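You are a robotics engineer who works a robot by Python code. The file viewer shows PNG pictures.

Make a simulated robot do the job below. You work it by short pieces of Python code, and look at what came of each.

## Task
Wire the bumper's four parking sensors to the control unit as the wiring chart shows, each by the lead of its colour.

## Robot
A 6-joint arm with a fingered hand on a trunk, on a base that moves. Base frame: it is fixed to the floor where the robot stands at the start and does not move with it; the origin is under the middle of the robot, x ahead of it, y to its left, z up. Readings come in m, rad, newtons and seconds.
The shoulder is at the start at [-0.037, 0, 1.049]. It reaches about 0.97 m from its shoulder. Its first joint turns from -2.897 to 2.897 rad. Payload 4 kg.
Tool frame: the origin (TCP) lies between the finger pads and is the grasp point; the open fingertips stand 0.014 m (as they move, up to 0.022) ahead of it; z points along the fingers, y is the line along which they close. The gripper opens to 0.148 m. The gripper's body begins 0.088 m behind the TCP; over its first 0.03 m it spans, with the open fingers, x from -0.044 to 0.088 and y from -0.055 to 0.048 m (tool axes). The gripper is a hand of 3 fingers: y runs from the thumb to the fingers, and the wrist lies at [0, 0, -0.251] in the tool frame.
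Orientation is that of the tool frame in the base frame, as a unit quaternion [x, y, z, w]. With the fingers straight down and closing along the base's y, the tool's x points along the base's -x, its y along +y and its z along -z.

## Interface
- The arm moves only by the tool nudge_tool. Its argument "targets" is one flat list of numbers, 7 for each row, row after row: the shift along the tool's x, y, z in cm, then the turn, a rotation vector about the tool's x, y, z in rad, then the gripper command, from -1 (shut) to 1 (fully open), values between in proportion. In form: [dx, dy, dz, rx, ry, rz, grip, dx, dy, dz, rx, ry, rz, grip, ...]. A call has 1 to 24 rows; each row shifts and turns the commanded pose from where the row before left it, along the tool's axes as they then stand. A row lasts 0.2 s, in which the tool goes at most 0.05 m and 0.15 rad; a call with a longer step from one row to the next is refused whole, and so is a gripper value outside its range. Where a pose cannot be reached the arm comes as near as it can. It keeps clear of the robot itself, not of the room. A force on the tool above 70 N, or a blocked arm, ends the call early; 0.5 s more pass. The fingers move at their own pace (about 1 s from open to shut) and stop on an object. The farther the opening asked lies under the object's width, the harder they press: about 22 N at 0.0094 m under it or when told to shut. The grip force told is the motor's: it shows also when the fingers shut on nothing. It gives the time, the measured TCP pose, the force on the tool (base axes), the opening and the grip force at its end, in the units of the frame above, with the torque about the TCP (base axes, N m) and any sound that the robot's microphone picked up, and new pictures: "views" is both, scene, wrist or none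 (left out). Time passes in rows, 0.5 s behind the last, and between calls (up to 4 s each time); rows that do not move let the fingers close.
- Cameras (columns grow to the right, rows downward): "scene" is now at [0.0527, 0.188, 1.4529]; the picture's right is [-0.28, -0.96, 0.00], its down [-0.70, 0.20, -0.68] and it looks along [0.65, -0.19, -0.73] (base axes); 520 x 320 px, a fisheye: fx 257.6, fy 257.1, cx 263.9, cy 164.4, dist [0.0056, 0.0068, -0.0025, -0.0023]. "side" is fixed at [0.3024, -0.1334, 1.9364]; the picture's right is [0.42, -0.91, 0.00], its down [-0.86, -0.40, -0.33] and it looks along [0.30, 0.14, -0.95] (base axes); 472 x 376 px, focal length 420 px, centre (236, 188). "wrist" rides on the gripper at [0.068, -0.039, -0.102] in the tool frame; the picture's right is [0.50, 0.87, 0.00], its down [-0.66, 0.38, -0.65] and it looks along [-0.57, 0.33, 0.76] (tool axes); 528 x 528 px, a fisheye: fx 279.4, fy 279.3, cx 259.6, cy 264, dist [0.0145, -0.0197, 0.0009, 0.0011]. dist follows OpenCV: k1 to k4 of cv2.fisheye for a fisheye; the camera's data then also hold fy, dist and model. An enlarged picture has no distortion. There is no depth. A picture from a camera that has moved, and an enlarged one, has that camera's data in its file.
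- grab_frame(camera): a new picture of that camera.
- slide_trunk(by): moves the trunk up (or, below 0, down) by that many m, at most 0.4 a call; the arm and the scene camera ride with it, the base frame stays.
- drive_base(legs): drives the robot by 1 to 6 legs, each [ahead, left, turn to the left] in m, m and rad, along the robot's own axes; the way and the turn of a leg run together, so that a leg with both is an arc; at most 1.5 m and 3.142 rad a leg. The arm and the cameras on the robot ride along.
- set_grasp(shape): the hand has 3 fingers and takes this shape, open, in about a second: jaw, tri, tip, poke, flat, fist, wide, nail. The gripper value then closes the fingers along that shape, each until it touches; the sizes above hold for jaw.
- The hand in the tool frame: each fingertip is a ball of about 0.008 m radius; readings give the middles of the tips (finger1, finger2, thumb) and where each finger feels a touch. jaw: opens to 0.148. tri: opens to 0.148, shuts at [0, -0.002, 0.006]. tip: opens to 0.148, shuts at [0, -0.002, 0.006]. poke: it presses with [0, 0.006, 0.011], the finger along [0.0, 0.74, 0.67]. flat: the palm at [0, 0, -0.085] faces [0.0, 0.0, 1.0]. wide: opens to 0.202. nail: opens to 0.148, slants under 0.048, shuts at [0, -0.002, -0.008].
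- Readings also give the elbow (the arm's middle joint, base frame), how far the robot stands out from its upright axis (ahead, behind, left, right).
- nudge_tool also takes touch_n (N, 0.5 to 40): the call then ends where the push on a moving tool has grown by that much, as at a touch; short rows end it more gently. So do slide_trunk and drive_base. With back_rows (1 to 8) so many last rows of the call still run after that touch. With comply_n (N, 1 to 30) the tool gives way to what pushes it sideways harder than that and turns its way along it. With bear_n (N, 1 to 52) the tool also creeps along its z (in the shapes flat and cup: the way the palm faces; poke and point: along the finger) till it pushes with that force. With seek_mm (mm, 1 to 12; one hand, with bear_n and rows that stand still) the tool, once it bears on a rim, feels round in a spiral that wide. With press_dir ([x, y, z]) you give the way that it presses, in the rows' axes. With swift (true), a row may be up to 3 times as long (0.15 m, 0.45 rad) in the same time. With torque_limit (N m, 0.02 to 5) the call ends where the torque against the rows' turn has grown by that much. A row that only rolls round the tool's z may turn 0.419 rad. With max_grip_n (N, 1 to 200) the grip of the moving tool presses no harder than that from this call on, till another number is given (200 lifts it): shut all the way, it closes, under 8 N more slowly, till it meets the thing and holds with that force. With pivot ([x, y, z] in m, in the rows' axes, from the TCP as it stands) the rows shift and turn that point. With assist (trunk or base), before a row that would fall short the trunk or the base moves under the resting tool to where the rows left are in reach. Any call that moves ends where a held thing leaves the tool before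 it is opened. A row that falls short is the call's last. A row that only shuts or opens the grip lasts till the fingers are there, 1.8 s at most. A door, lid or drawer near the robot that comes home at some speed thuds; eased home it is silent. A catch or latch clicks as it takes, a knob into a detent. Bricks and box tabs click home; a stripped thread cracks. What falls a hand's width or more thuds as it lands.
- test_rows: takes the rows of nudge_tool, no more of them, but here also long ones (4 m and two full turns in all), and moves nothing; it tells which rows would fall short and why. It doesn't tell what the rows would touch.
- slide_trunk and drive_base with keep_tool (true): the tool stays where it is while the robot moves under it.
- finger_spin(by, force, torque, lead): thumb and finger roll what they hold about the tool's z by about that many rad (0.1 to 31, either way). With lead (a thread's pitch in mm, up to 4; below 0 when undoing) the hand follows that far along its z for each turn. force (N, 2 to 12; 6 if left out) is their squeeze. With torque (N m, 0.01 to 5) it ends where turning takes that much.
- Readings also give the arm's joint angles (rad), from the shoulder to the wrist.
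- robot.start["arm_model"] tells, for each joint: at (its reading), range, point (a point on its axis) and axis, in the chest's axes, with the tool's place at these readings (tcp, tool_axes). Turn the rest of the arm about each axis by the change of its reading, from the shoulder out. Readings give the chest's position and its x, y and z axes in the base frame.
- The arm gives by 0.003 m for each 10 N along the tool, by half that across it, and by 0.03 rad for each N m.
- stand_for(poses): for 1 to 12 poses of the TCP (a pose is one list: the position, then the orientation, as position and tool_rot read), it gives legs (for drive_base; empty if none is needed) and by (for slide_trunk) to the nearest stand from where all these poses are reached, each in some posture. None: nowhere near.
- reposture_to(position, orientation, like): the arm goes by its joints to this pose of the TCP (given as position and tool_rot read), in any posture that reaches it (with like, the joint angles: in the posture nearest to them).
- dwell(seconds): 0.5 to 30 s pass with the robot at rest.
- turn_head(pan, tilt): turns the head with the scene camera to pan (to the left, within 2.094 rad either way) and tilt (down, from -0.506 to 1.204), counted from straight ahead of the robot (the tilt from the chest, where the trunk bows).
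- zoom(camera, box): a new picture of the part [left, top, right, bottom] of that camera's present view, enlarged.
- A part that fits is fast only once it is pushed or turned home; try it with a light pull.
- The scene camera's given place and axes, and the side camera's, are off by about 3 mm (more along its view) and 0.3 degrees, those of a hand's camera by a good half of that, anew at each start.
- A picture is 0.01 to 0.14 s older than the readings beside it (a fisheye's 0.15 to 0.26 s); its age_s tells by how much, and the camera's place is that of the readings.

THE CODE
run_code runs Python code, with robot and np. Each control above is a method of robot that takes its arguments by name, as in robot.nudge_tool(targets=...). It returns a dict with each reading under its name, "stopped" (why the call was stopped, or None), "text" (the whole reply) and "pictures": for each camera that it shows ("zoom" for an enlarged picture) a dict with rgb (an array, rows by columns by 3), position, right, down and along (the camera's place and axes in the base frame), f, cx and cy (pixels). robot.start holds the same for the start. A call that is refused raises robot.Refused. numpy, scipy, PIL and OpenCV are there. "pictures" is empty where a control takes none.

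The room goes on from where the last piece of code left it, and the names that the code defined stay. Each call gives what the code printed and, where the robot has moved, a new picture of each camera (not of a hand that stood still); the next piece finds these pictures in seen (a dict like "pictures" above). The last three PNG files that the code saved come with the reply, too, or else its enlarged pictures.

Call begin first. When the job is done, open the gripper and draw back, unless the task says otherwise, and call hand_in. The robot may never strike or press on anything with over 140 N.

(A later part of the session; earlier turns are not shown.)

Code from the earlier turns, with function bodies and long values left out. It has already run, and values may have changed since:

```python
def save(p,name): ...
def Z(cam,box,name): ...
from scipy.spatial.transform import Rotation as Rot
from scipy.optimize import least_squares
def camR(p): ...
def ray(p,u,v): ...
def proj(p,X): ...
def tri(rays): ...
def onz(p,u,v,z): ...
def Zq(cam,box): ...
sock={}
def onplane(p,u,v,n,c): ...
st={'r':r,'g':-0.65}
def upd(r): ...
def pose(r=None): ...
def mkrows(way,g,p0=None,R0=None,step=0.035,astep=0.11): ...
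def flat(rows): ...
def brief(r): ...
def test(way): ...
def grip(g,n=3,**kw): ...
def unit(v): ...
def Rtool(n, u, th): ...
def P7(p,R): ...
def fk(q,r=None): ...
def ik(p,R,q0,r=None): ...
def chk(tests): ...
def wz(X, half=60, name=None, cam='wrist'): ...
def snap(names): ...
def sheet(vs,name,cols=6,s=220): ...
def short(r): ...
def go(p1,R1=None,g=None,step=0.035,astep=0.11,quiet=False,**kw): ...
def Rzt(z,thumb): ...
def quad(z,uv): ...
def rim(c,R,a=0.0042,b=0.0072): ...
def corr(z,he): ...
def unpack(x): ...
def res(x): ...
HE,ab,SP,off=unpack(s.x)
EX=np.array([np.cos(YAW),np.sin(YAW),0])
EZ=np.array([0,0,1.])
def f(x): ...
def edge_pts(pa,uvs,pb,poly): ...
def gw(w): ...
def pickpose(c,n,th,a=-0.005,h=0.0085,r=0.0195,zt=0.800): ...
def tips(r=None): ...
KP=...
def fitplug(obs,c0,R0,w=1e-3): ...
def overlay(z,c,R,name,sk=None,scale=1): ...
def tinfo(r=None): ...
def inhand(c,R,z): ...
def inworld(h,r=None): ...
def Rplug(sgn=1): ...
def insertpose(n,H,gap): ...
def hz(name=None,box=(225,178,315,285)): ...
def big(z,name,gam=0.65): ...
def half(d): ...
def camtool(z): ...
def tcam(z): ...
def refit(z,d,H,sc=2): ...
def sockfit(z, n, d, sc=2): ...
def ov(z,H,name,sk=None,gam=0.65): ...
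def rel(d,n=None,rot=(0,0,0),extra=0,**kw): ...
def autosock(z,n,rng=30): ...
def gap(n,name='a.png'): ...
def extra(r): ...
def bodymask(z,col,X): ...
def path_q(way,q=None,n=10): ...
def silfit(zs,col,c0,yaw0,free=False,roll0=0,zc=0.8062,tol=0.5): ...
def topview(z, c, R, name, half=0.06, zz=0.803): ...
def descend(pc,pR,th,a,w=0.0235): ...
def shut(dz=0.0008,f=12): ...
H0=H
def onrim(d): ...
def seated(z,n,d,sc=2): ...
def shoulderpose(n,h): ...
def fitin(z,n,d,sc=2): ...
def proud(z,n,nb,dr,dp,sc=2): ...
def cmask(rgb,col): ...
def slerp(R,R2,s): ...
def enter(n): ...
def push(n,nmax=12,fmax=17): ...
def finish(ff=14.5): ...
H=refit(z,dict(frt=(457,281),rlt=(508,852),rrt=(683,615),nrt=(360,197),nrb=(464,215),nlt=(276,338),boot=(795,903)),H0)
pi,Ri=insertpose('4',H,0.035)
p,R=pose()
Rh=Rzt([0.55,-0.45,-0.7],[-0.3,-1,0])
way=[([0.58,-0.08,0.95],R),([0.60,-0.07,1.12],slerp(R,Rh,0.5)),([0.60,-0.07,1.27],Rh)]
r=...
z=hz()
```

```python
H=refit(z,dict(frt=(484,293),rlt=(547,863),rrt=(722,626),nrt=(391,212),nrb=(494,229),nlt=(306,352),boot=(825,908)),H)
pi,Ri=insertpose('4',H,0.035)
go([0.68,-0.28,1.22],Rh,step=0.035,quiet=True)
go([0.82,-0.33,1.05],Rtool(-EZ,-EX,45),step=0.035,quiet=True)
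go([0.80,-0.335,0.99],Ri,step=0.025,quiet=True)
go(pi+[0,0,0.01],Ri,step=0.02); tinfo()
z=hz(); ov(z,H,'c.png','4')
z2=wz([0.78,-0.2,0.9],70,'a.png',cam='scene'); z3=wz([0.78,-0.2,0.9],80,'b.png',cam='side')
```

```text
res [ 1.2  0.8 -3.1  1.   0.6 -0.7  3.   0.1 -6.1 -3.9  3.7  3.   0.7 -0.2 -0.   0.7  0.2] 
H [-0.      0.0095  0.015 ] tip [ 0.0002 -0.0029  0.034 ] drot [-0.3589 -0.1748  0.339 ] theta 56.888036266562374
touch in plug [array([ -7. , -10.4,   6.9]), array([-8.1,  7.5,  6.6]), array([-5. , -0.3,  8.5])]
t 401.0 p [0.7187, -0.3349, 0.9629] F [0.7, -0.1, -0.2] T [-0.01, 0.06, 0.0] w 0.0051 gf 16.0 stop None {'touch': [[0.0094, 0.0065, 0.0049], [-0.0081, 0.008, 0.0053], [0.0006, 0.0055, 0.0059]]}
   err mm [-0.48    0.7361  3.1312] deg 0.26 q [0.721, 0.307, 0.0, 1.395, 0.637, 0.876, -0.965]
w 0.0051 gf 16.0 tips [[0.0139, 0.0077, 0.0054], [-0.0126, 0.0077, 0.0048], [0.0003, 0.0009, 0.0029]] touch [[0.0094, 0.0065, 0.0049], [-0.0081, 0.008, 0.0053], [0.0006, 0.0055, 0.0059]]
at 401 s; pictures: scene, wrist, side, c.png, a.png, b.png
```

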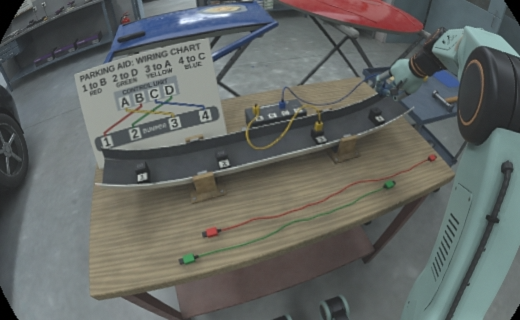

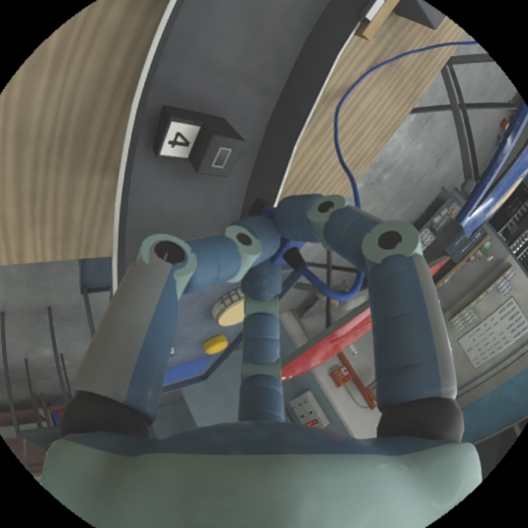

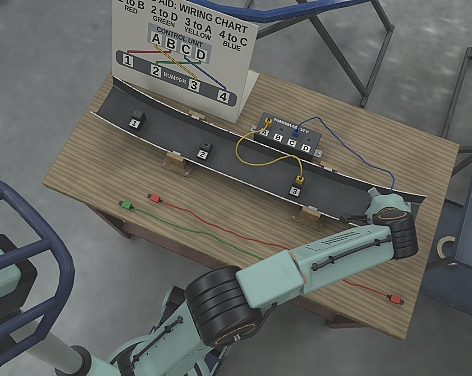

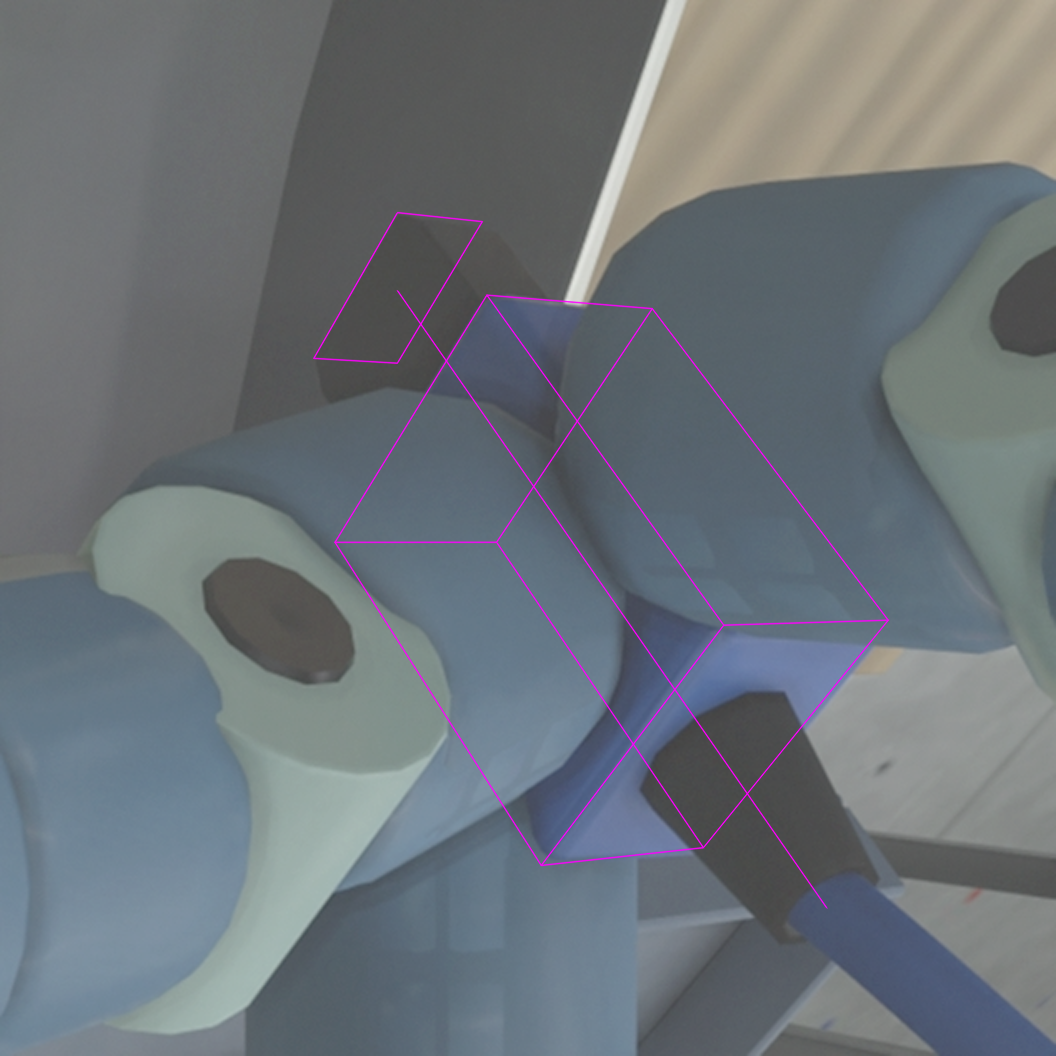

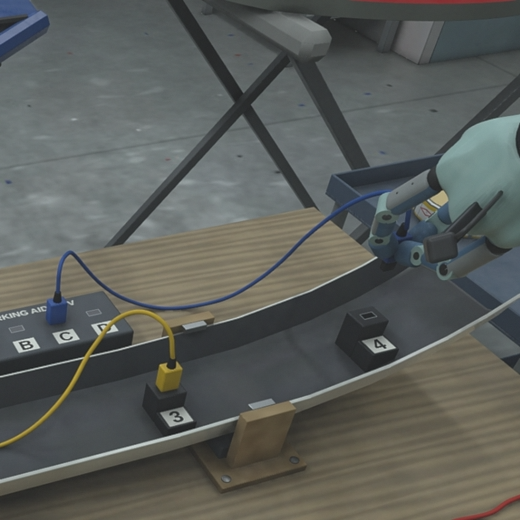

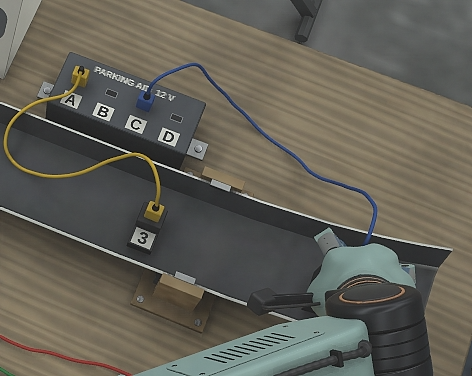

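```python
def refit(z,d,H,sc=2,x0=None):
    y=tcam(z); c0=H[0].copy(); T=st['r']['touch']; Fp=st['r']['fingertips']
    c0[0]=(T[0][0]+T[1][0]+Fp[0][0]+Fp[1][0])/4 if x0 is None else x0
    c1,R1,e=fitplug([(y,{k:(v[0]/sc,v[1]/sc) for k,v in d.items()})],c0,H[1],w=np.array([1e-4,3e-3,3e-3])); H2=(c1,R1)
    print('res',e,'\nH',H2[0],'tip',H2[0]+H2[1]@KP['tip'],'drot',Rot.from_matrix(H[1].T@H2[1]).as_rotvec(degrees=True),'theta',np.degrees(np.arcsin(H2[1][2,0])))
    print('touch in plug',[None if t is None else (R1.T@(np.array(t)-c1)*1000).round(1) for t in T])
    return H2
H=refit(z,dict(frt=(487,294),rlt=(549,863),rrt=(724,627),nrt=(396,213),nrb=(497,230),nlt=(311,353),boot=(828,908)),H,x0=0.0009)
pi,Ri=insertpose('4',H,0.015); go(pi,Ri,step=0.01,touch_n=3,quiet=True)
d,z=enter('4')
```

```text
res [ 0.7 -0.8 -2.9  2.5  0.4 -2.1  2.4 -0.6 -4.9 -4.4  3.5  3.3  1.5  1.1 -1.6 -0.1 -0.4] 
H [0.0007 0.0092 0.0138] tip [ 0.0008 -0.0029  0.033 ] drot [-0.3779  0.8506  0.4855] theta 57.769451065946114
touch in plug [array([-6.1, -9.1,  6.4]), array([-6.6,  8.5,  6.1]), array([-4.7, -0.3,  7.3])]
sock shift [-0.63  1.14 -1.32] [-0.1 -0.1  0.3  0.5 -0.9  1.6 -1.9]
tip-sock [ 0.5  -2.16  9.38] [-0.1 -0.  -0.2]
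sock shift [ 1.07  2.13 -0.2 ] [ 0.  -0.1 -0.4  0.5  1.5  3.  -0.3]
tip-sock [ 0.69 -0.74  3.56] [-0.1 -0.  -0.2]
sock shift [0.99 1.55 0.08] [ 0.  -0.1 -0.4  0.3  1.4  2.2  0.1]
tip-sock [-0.38  0.49  2.51] [-0.1 -0.1 -0.3]
t 407.3 p [0.7202, -0.3365, 0.914] F [-0.3, 0.2, 0.3] T [0.0, -0.02, 0.03] w 0.0058 gf 15.8 stop stopped in row 6: the force on the tool changed by as much as was asked; the commanded pose now lies on the row's line, as far along as the tool got {'touch': [[0.0089, 0.0077, 0.0045], [-0.0086, 0.0076, 0.0055], [0.0006, 0.0048, 0.0059]]}
sock shift [0.34 0.58 0.  ] [ 0.  -0.  -0.1  0.1  0.5  0.8  0. ]
tip-sock [-0.28 -0.79 -0.15] [-0.1 -0.  -0.2]
if at the rim plane: [-0.43 -0.69  0.  ]
at 407 s; pictures: scene, wrist, side, a.png
```

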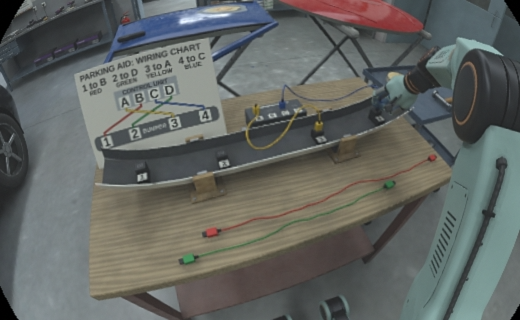

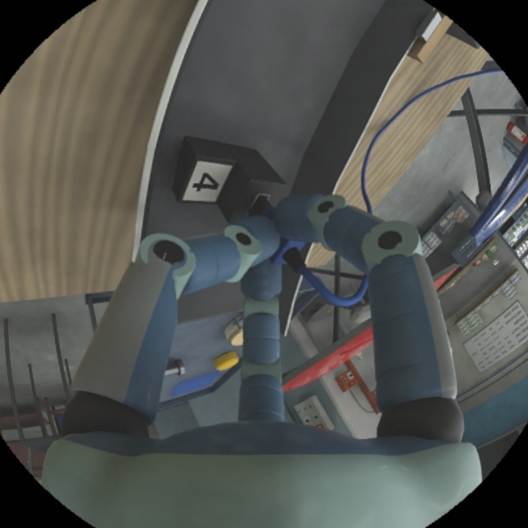

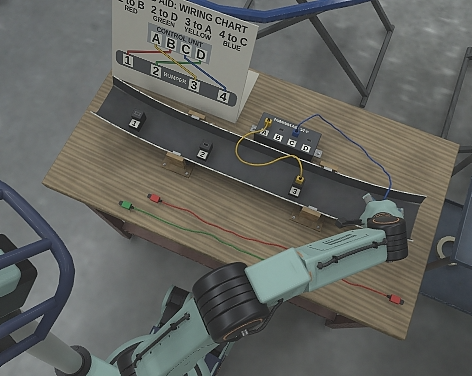

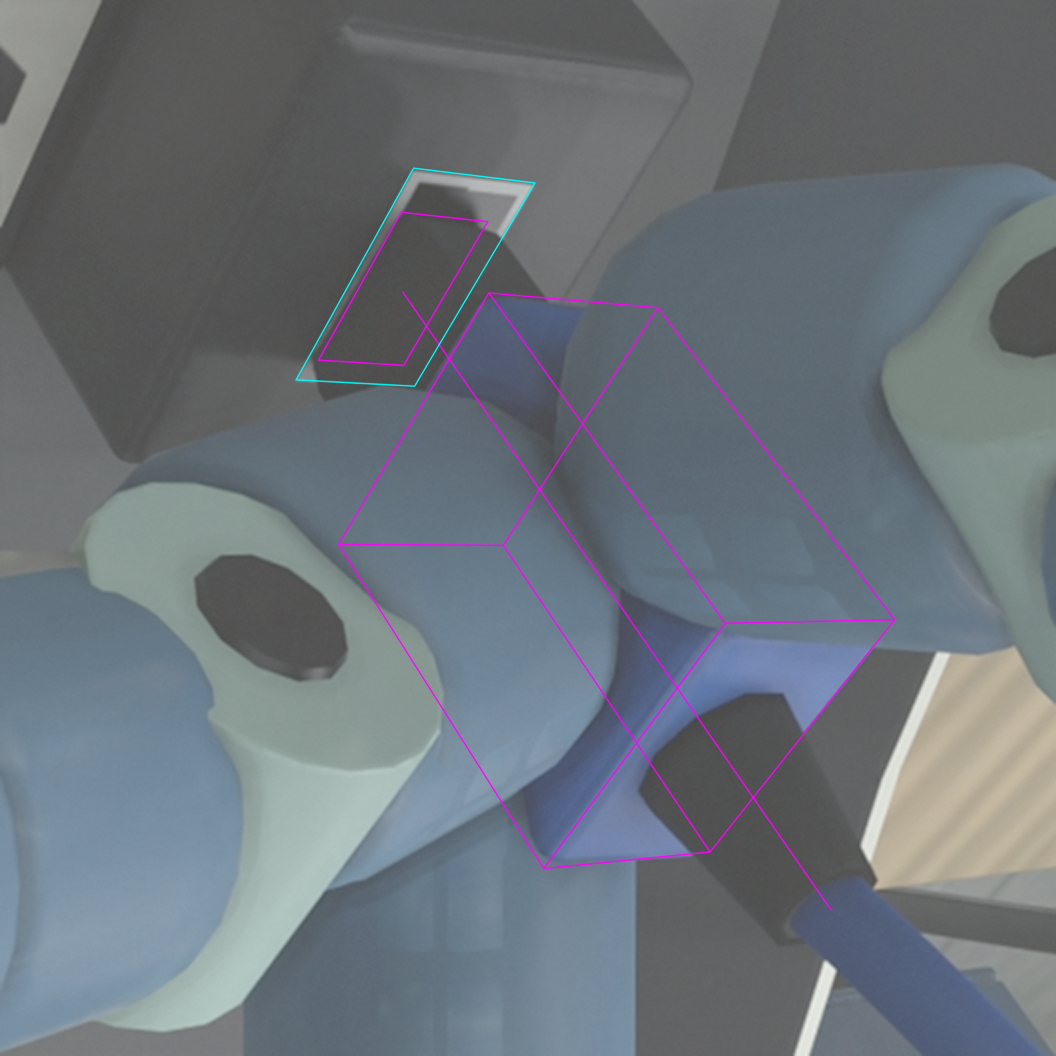

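```python
def retry(n,dx,dy):
    r=rel([0,0,0.0015],n=1); r=rel([dx,dy,0],n=1,extra=1)
    r=rel([0,0,-0.006],n=8,touch_n=3); brief(r)
    d,z=gap(n); onrim(d); return d,z
d,z=retry('4',0.0006,0.0007)
```

```text
t 410.4 p [0.7205, -0.3347, 0.9112] F [-0.9, -0.7, 0.7] T [0.01, 0.0, -0.03] w 0.0052 gf 16.0 stop stopped in row 8: the force on the tool changed by as much as was asked; the commanded pose now lies on the row's line, as far along as the tool got {'touch': [[0.0103, 0.007, 0.0046], [-0.0074, 0.0074, 0.0048], [-0.0003, 0.0062, 0.0051]]}
sock shift [ 0.47  0.92 -0.1 ] [ 0.  -0.1 -0.2  0.2  0.7  1.3 -0.1]
tip-sock [-0.02  0.57 -2.8 ] [-0.2 -0.2 -0.3]
if at the rim plane: [-2.98  2.64  0.  ]
at 410 s; pictures: scene, wrist, side, a.png
```

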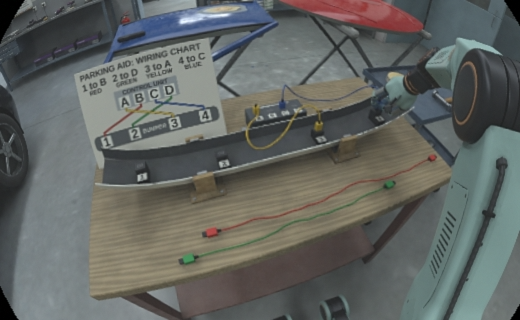

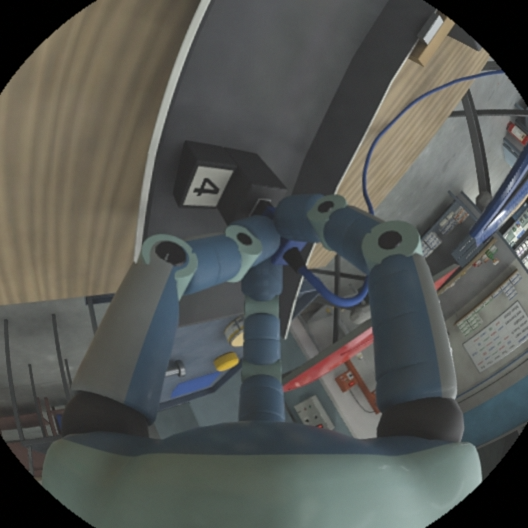

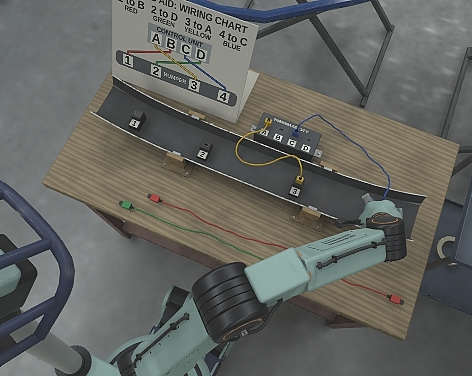

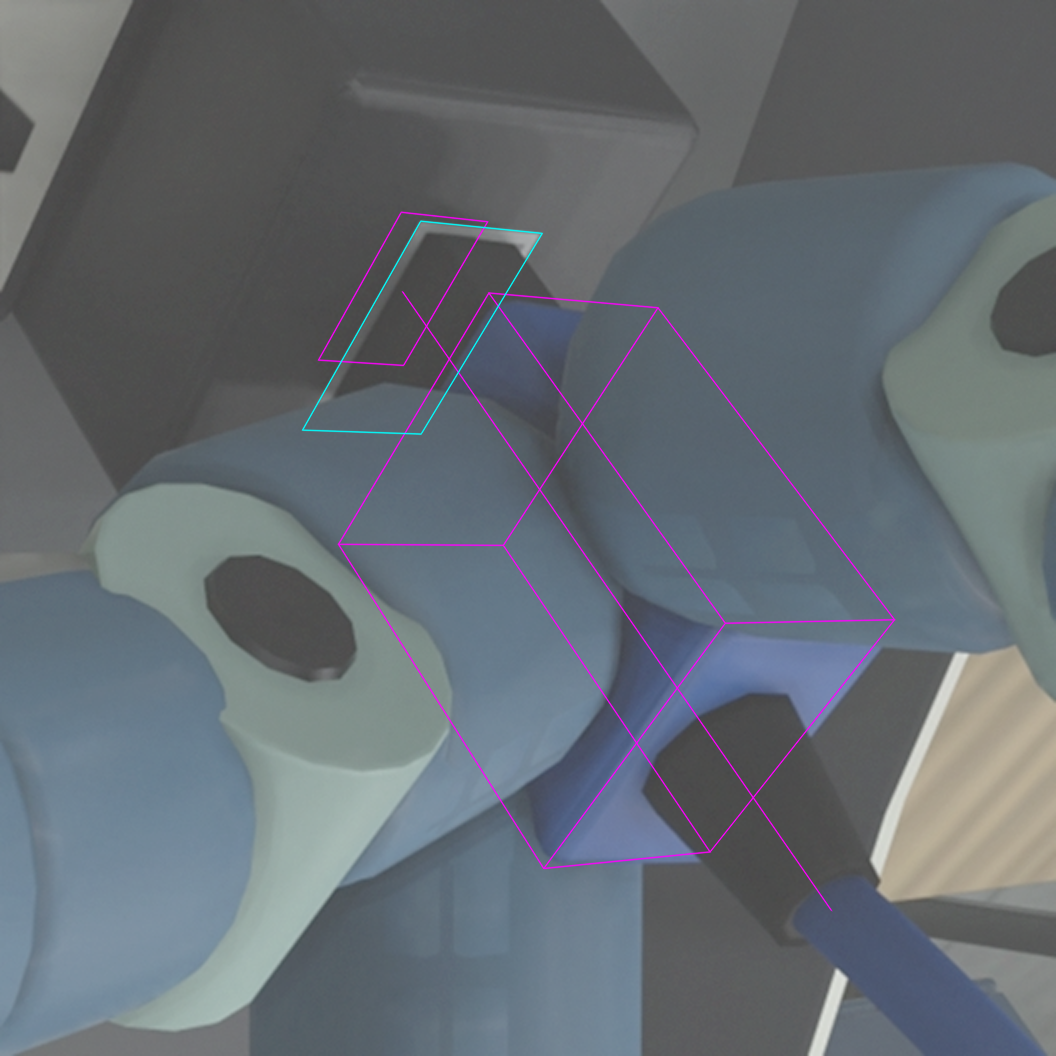

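```python
r=push('4'); tinfo()
z=hz(); ov(z,H,'a.png','4')
```

```text
seat z 0.9031
[0.7204, -0.3348, 0.9115] [-0.24 -1.75  3.64] 0.0052 None {}
[0.7209, -0.3339, 0.9098] [-0.62 -1.18  4.29] 0.0052 None {}
[0.72, -0.3342, 0.9075] [-0.98 -1.68  4.82] 0.0053 None {}
[0.7196, -0.3342, 0.9066] [-0.93 -1.19  6.28] 0.0059 None {}
[0.7204, -0.3344, 0.9053] [-1.54 -0.23  8.76] 0.0061 None {}
[0.7203, -0.334, 0.9048] [-2.44 -0.95 10.32] 0.0062 None {}
[0.7192, -0.3355, 0.9031] [-1.67  0.06 13.15] 0.0063 None {}
[0.72, -0.334, 0.9009] [-2.57 -1.17  9.43] 0.0063 None {'heard': 'snap'}
w 0.0063 gf 16.0 tips [[0.0143, 0.0079, 0.0046], [-0.013, 0.0094, 0.0048], [-0.0001, 0.0008, 0.0023]] touch [[0.0089, 0.0077, 0.005], [-0.0101, 0.009, 0.0055], [-0.0004, 0.0059, 0.0062]]
at 418 s; pictures: scene, wrist, side, a.png
```

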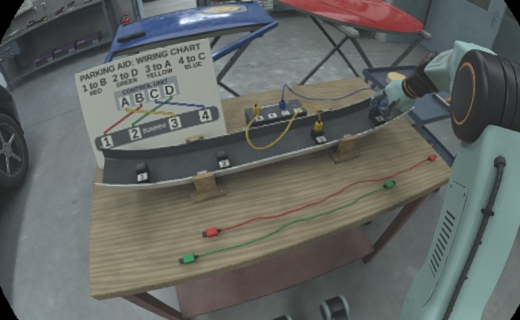

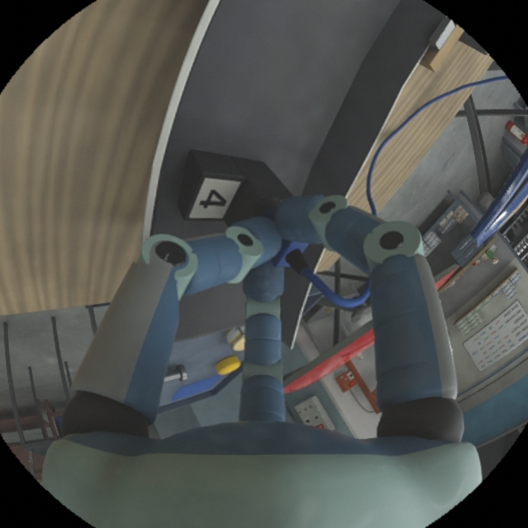

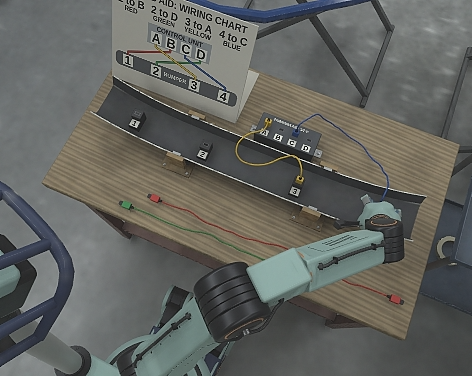

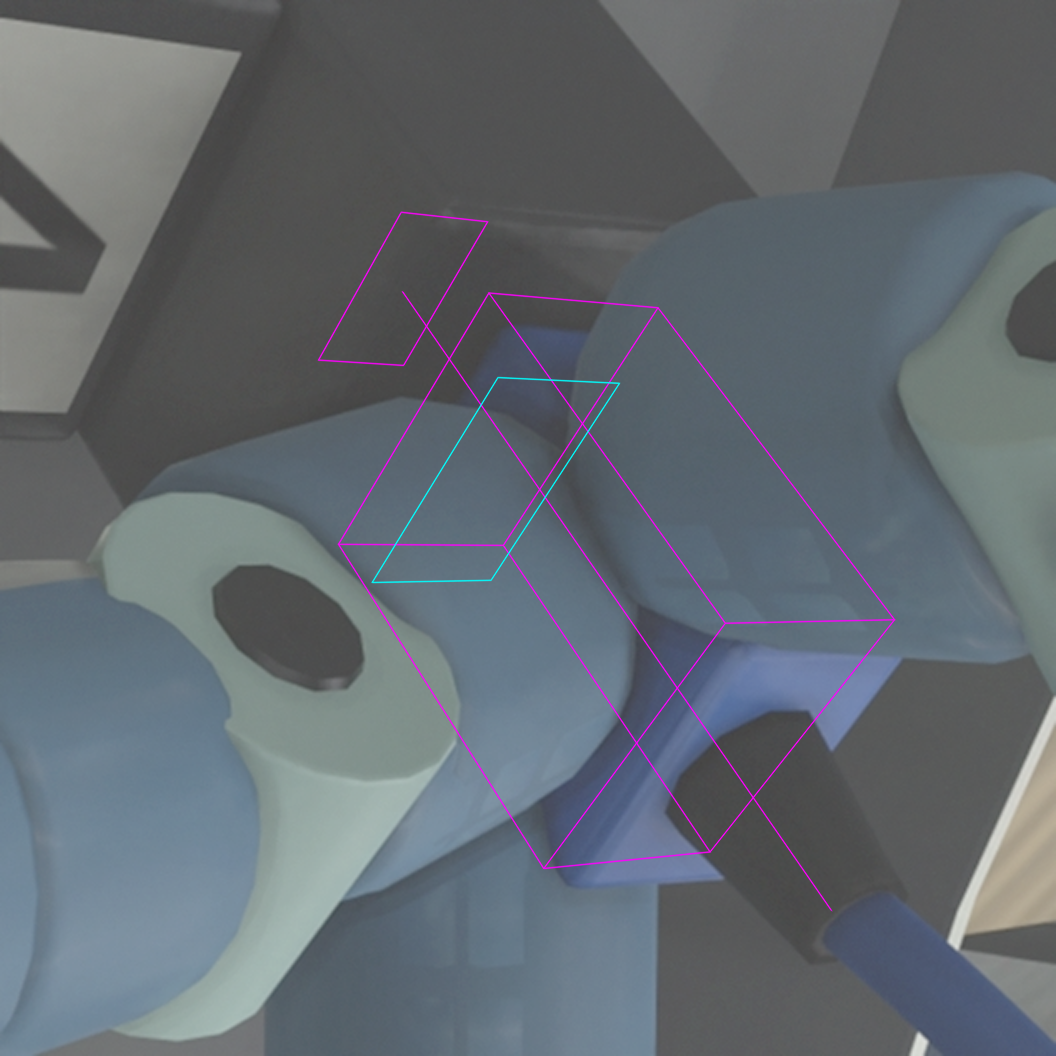

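```python
def away(n):
    r=rel([0,0,0.005],n=2,extra=1)
    p,R=pose()
    r=go(p+[-0.02,0,0.018],R,step=0.005,touch_n=4,quiet=True)
    r=go(p+[-0.04,0,0.045],R,step=0.008,touch_n=4,quiet=True)
    r=go(p+[-0.05,0,0.05],R,step=0.008,touch_n=4,g=0.0,quiet=True); grip(0.0,n=1)
    z=wz(sock[n]+[0,0,0.012],50); big(z,'a.png'); return z
finish(13.5)
z4=away('4')
```

```text
[0.7196, -0.3342, 0.9005] [-1.22, -1.18, 10.95] None {}
[0.7181, -0.3358, 0.8993] [-1.38, -0.69, 13.05] None {}
[0.7187, -0.3339, 0.8996] [-0.33, -0.24, 14.32] None {}
up [0.719, -0.3338, 0.8998] [-1.34, -1.66, 12.05] None {}
up [0.719, -0.3339, 0.8999] [-1.03, -0.39, 11.44] None {}
up [0.7191, -0.334, 0.9001] [-1.3, -0.14, 9.98] None {}
up [0.7189, -0.3358, 0.9002] [-2.03, -2.25, 7.62] None {}
up [0.7194, -0.3357, 0.9007] [-1.43, -1.67, 3.39] None {}
up [0.721, -0.3352, 0.9016] [0.04, -2.63, 1.75] None {}
up [0.7211, -0.3351, 0.9019] [0.11, -2.7, 0.13] None {}
up [0.72, -0.334, 0.9018] [-0.44, -2.62, -2.07] None {}
t 431.6 p [0.7207, -0.3344, 0.8997] F [-0.6, 1.1, -1.1] T [-0.02, -0.03, -0.01] w 0.0237 gf 0.0 stop None {}
{}
at 437 s; pictures: scene, wrist, side, a.png
```

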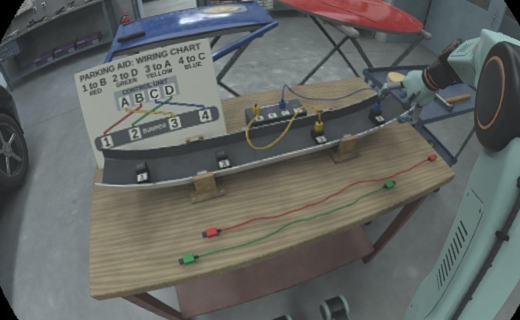

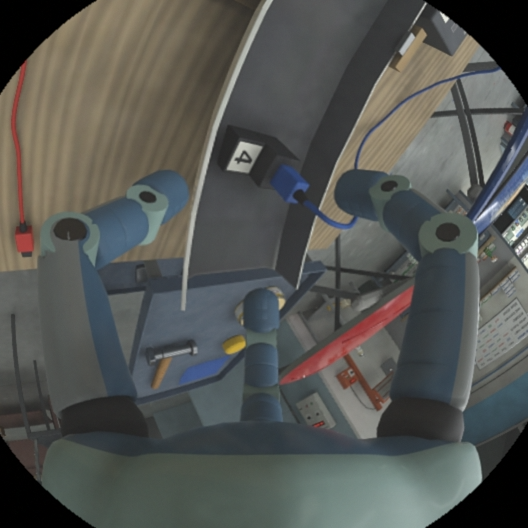

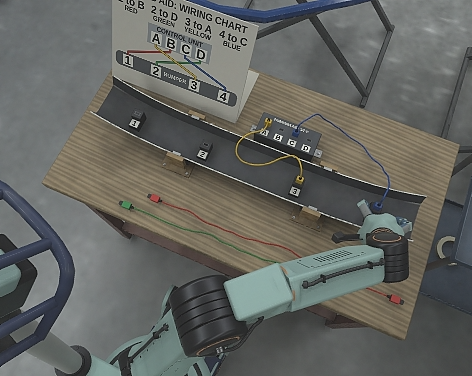

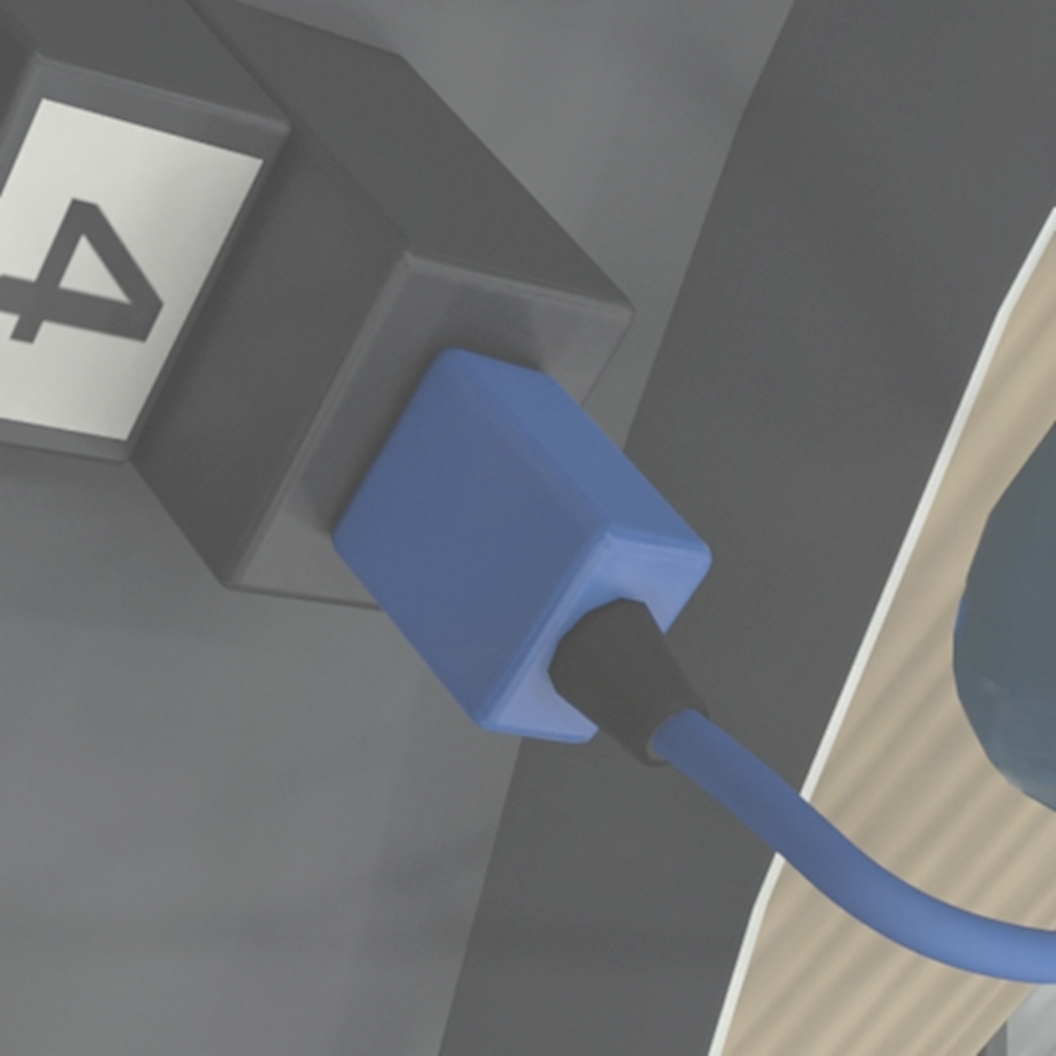

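```python
go([0.62,-0.32,1.0],step=0.02,quiet=True)
pc=np.array([0.513,-0.256,0.8062]); pR=Rot.from_euler('z',-88,degrees=True).as_matrix()
pk,Rk=pickpose(pc,pR[:,0],55)
path_q([(pk+[0,0,0.12],Rk),(pk,Rk)])
go(pk+[0,0,0.12],Rk,quiet=True,g=-0.1)
go(pk+[0,0,0.05],Rk,step=0.012,touch_n=3)
z=wz(pc,60)
pc,pR=silfit([z],'g',pc,-1.57,tol=0.7); overlay(z,pc,pR,'a.png'); topview(z,pc,pR,'b.png')
```

```text
[ 0.14 -0.09  0.    2.19 -1.17  1.03 -0.98] 0.0 min|q5| 0.94
[ 0.13  0.17  0.    2.29 -1.39  0.93 -0.56] 0.0 min|q5| 0.93
t 445.8 p [0.5109, -0.2495, 0.8708] F [0.6, 0.8, 0.2] T [-0.01, -0.02, 0.0] w 0.0657 gf 0.0 stop None {}
   err mm [-1.9491  2.1801  0.8718] deg 0.24 q [0.129, 0.044, 0.0, 2.272, -1.286, 0.965, -0.74]
plug [ 0.5154 -0.2544  0.8061] yaw,roll,pitch [-86.3  -0.5   0.6] rms mm 0.8
Traceback (most recent call last):
  File "code85", line 9, in <module>
    pc,pR=silfit([z],'g',pc,-1.57,tol=0.7); overlay(z,pc,pR,'a.png'); topview(z,pc,pR,'b.png')
          ~~~~~~^^^^^^^^^^^^^^^^^^^^^^^^^^
  File "code45", line 19, in silfit
    if rms>tol: raise RuntimeError('bad fit')
                ^^^^^^^^^^^^^^^^^^^^^^^^^^^^^
RuntimeError: bad fit
at 446 s; pictures: scene, wrist, side, 650_zoom.png
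```

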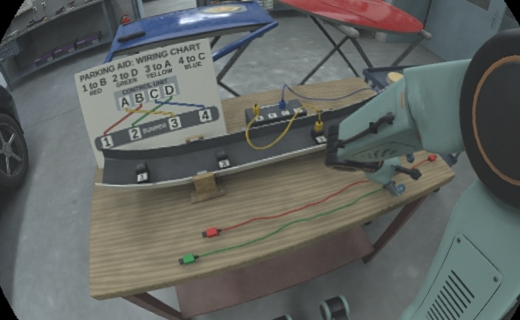

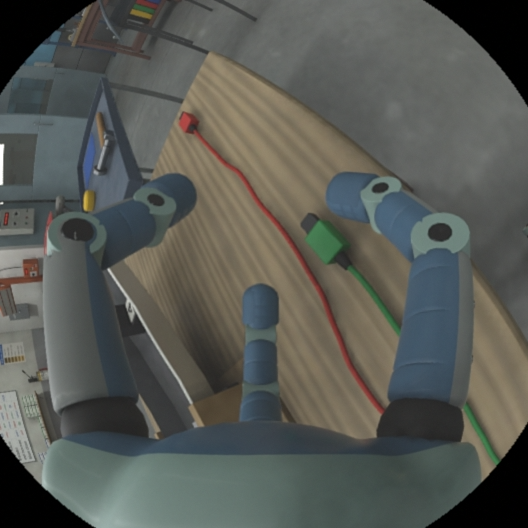

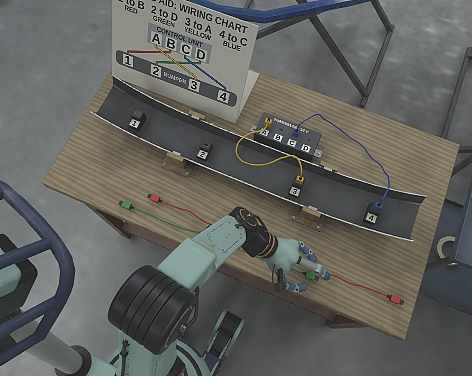

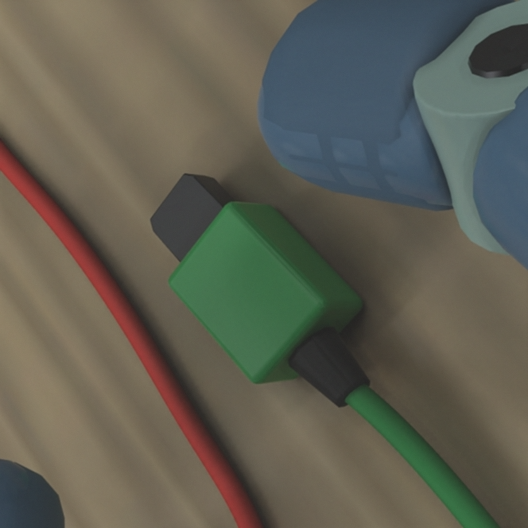

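```python
def tablefit(z,d,c0,yaw0):
    y=corr(z,HE)
    def f(x):
        R=Rot.from_euler('z',x[2]).as_matrix(); c=np.array([x[0],x[1],0.8062])
        return np.concatenate([proj(y,c+R@KP[k])-uv for k,uv in d.items()])
    s=least_squares(f,[c0[0],c0[1],yaw0],x_scale=[1e-3,1e-3,0.05]); print(s.x,np.degrees(s.x[2]),s.fun.round(1))
    return np.array([s.x[0],s.x[1],0.8062]),Rot.from_euler('z',s.x[2]).as_matrix()
pc,pR=tablefit(z,dict(frt=(229,201),flt=(167,283),rlt=(255,385),rrt=(325,306),rrb=(365,305),frb=(270,203),nrt=(186,174),nlt=(150,219)),pc,-1.5)
overlay(z,pc,pR,'a.png'); topview(z,pc,pR,'b.png')
```

```text
[ 0.5146 -0.253  -1.506 ] -86.28731149759514 [ 0.5 -1.7 -3.3 -0.5 -2.1  3.6  3.5  0.3  2.7 -0.3  1.2 -0.2 -2.  -2.6 -2.6  1.4]
at 446 s; pictures: a.png, b.png
```

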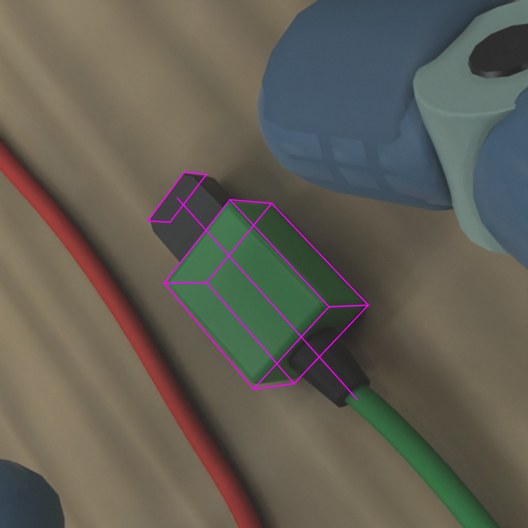

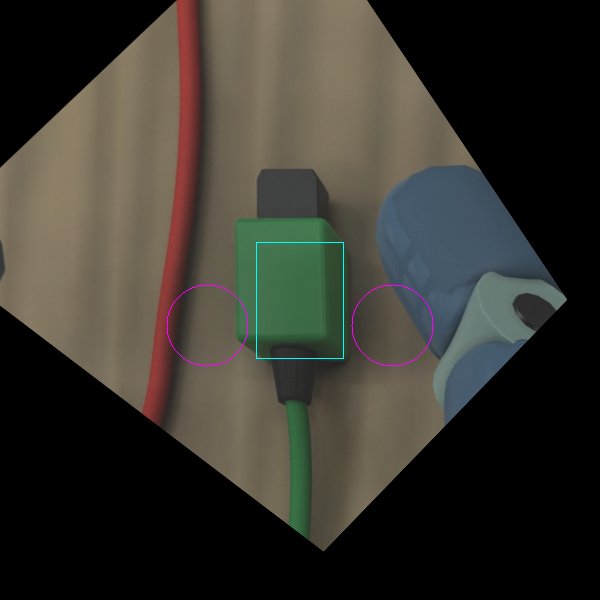

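```python
pk,Rk=descend(pc,pR,54,-0.0045,w=0.0225)
r=rel([0,0,-0.0008],n=1,extra=2); brief(r); t=(tips()-pc)@pR*1000; print(t.round(1))
assert t[:2,2].max()<4.6
shut(f=16)
r=rel([0,0,0.02],n=6,extra=1); brief(r)
z=hz(); ov(z,H0,'a.png')
```

```text
t 452.6 p [0.5132, -0.247, 0.82] F [0.3, -1.5, 2.1] T [0.03, -0.08, -0.05] w 0.0227 gf 0.1 stop stopped in row 9: the force on the tool changed by as much as was asked; the commanded pose now lies on the row's line, as far along as the tool got {'touch': [[0.016, 0.0137, 0.0085], None, None]}
   err mm [-1.1323  2.0925  5.4899] deg 0.27 q [0.131, 0.154, 0.0, 2.309, -1.407, 0.904, -0.574]
[[ -6.3 -18.3   3. ]
 [ -6.4  15.    3.2]
 [ 10.   -0.6  26.1]]
t 453.5 p [0.5131, -0.2472, 0.8199] F [0.0, -0.9, 4.5] T [0.06, -0.1, -0.04] w 0.0226 gf 0.0 stop None {'touch': [[0.0171, 0.0152, 0.0102], None, None]}
[[ -6.1 -18.4   2.9]
 [ -5.2  16.1   3.2]
 [ 10.2  -0.7  26. ]]
t 455.5 p [0.5132, -0.2474, 0.8179] F [0.9, -1.6, 5.1] T [-0.05, -0.03, 0.0] w 0.0062 gf 16.5 stop None {'touch': [[0.0087, 0.006, 0.0056], [-0.0083, 0.0053, 0.0047], [-0.0003, 0.0008, 0.0066]]}
[[ -4.9 -15.5   4.3]
 [ -4.3  12.3   4.9]
 [ -0.1  -2.   11.7]]
t 457.2 p [0.5128, -0.2473, 0.837] F [1.2, 0.1, 0.0] T [-0.01, 0.0, 0.05] w 0.0062 gf 15.9 stop None {'touch': [[0.0087, 0.005, 0.0052], [-0.0088, 0.0069, 0.0052], [0.0009, 0.0028, 0.007]]}
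at 457 s; pictures: scene, wrist, side, a.png
```

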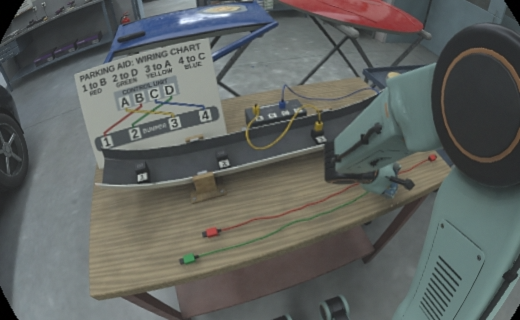

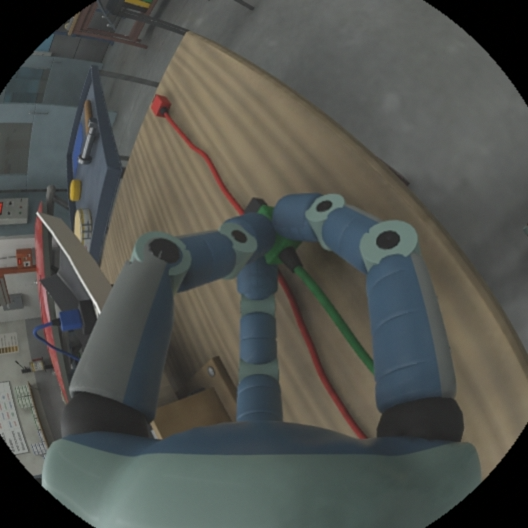

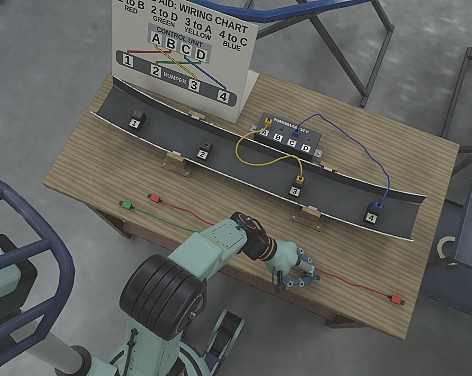

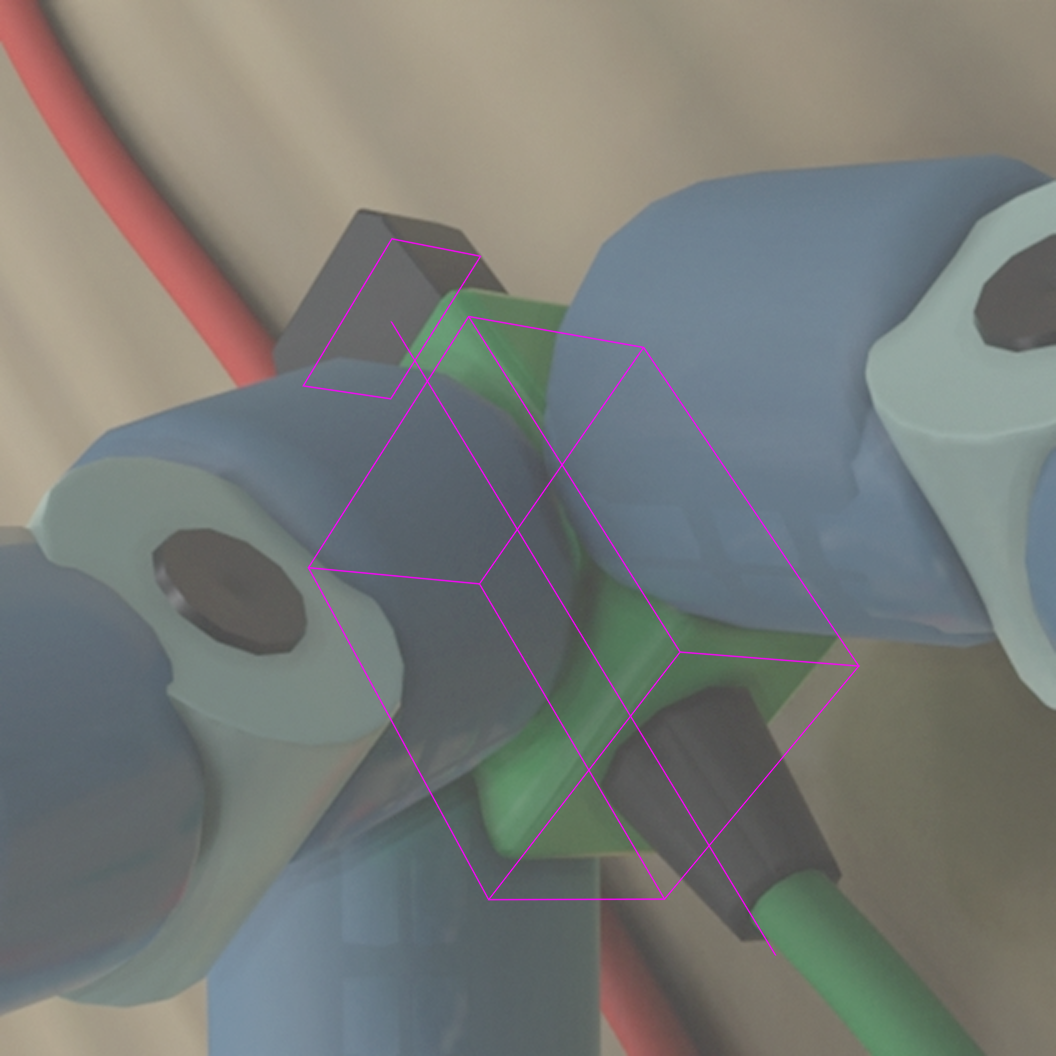

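```python
tinfo()
H=refit(z,dict(frt=(457,286),rlt=(500,861),rrt=(680,617),nrt=(360,209),nrb=(462,229),nlt=(272,349),boot=(790,908)),H0)
pi,Ri=insertpose('2',H,0.035)
p,R=pose()
way=[([0.53,-0.18,0.91],R),([0.55,-0.08,0.99],slerp(R,Ri,0.35)),([0.59,0.02,1.03],slerp(R,Ri,0.75)),([0.65,0.11,1.01],Ri),(pi+[0,0,0.02],Ri)]
path_q(way+[(insertpose('2',H,-0.011)[0],Ri)])
for w in way: r=go(*w,step=0.025,astep=0.1,quiet=True)
tinfo()
z=hz(); ov(z,H,'c.png','2')
z2=wz([0.6,0.15,0.85],75,'a.png',cam='scene'); z3=wz([0.6,0.15,0.85],80,'b.png',cam='side')
```

```text
w 0.0062 gf 15.9 tips [[0.0145, 0.0056, 0.0049], [-0.0141, 0.0056, 0.0053], [-0.0004, -0.0021, 0.0037]] touch [[0.0087, 0.005, 0.0052], [-0.0088, 0.0069, 0.0052], [0.0009, 0.0028, 0.007]]
res [-1.6 -0.2 -1.5  1.4  3.1 -1.   3.2 -0.6 -4.9 -3.6  3.6  3.6 -1.7  0.3 -0.3 -0.2  0.8] 
H [0.     0.0071 0.0134] tip [-0.     -0.0048  0.0327] drot [ 0.1671 -3.5963  0.3359] theta 58.2289237409697
touch in plug [array([-5.9, -8.8,  5.9]), array([-6.8,  8.8,  4.7]), array([-3.2, -1. ,  7. ])]
[-0.07 -0.03  0.    2.2  -1.13  1.13 -0.85] 0.0 min|q5| 0.93
[-0.15 -0.15  0.    1.88 -0.59  1.29 -0.69] 0.0 min|q5| 1.15
[-0.19 -0.24  0.    1.8  -0.26  1.1  -0.14] 0.0 min|q5| 1.1
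[-0.35 -0.18  0.    1.87 -0.36  0.74  0.52] 0.0 min|q5| 0.74
[-0.39  0.05  0.    1.79 -0.47  0.61  0.68] 0.0 min|q5| 0.61
[-0.38  0.13  0.    1.89 -0.61  0.46  0.83] 0.0 min|q5| 0.46
w 0.0051 gf 15.8 tips [[0.0141, 0.0071, 0.0057], [-0.0141, 0.0056, 0.0053], [0.0002, -0.0002, 0.0032]] touch [[0.0093, 0.0073, 0.0059], [-0.0092, 0.0058, 0.0046], [0.0003, 0.005, 0.0058]]
at 466 s; pictures: scene, wrist, side, c.png, a.png, b.png
```

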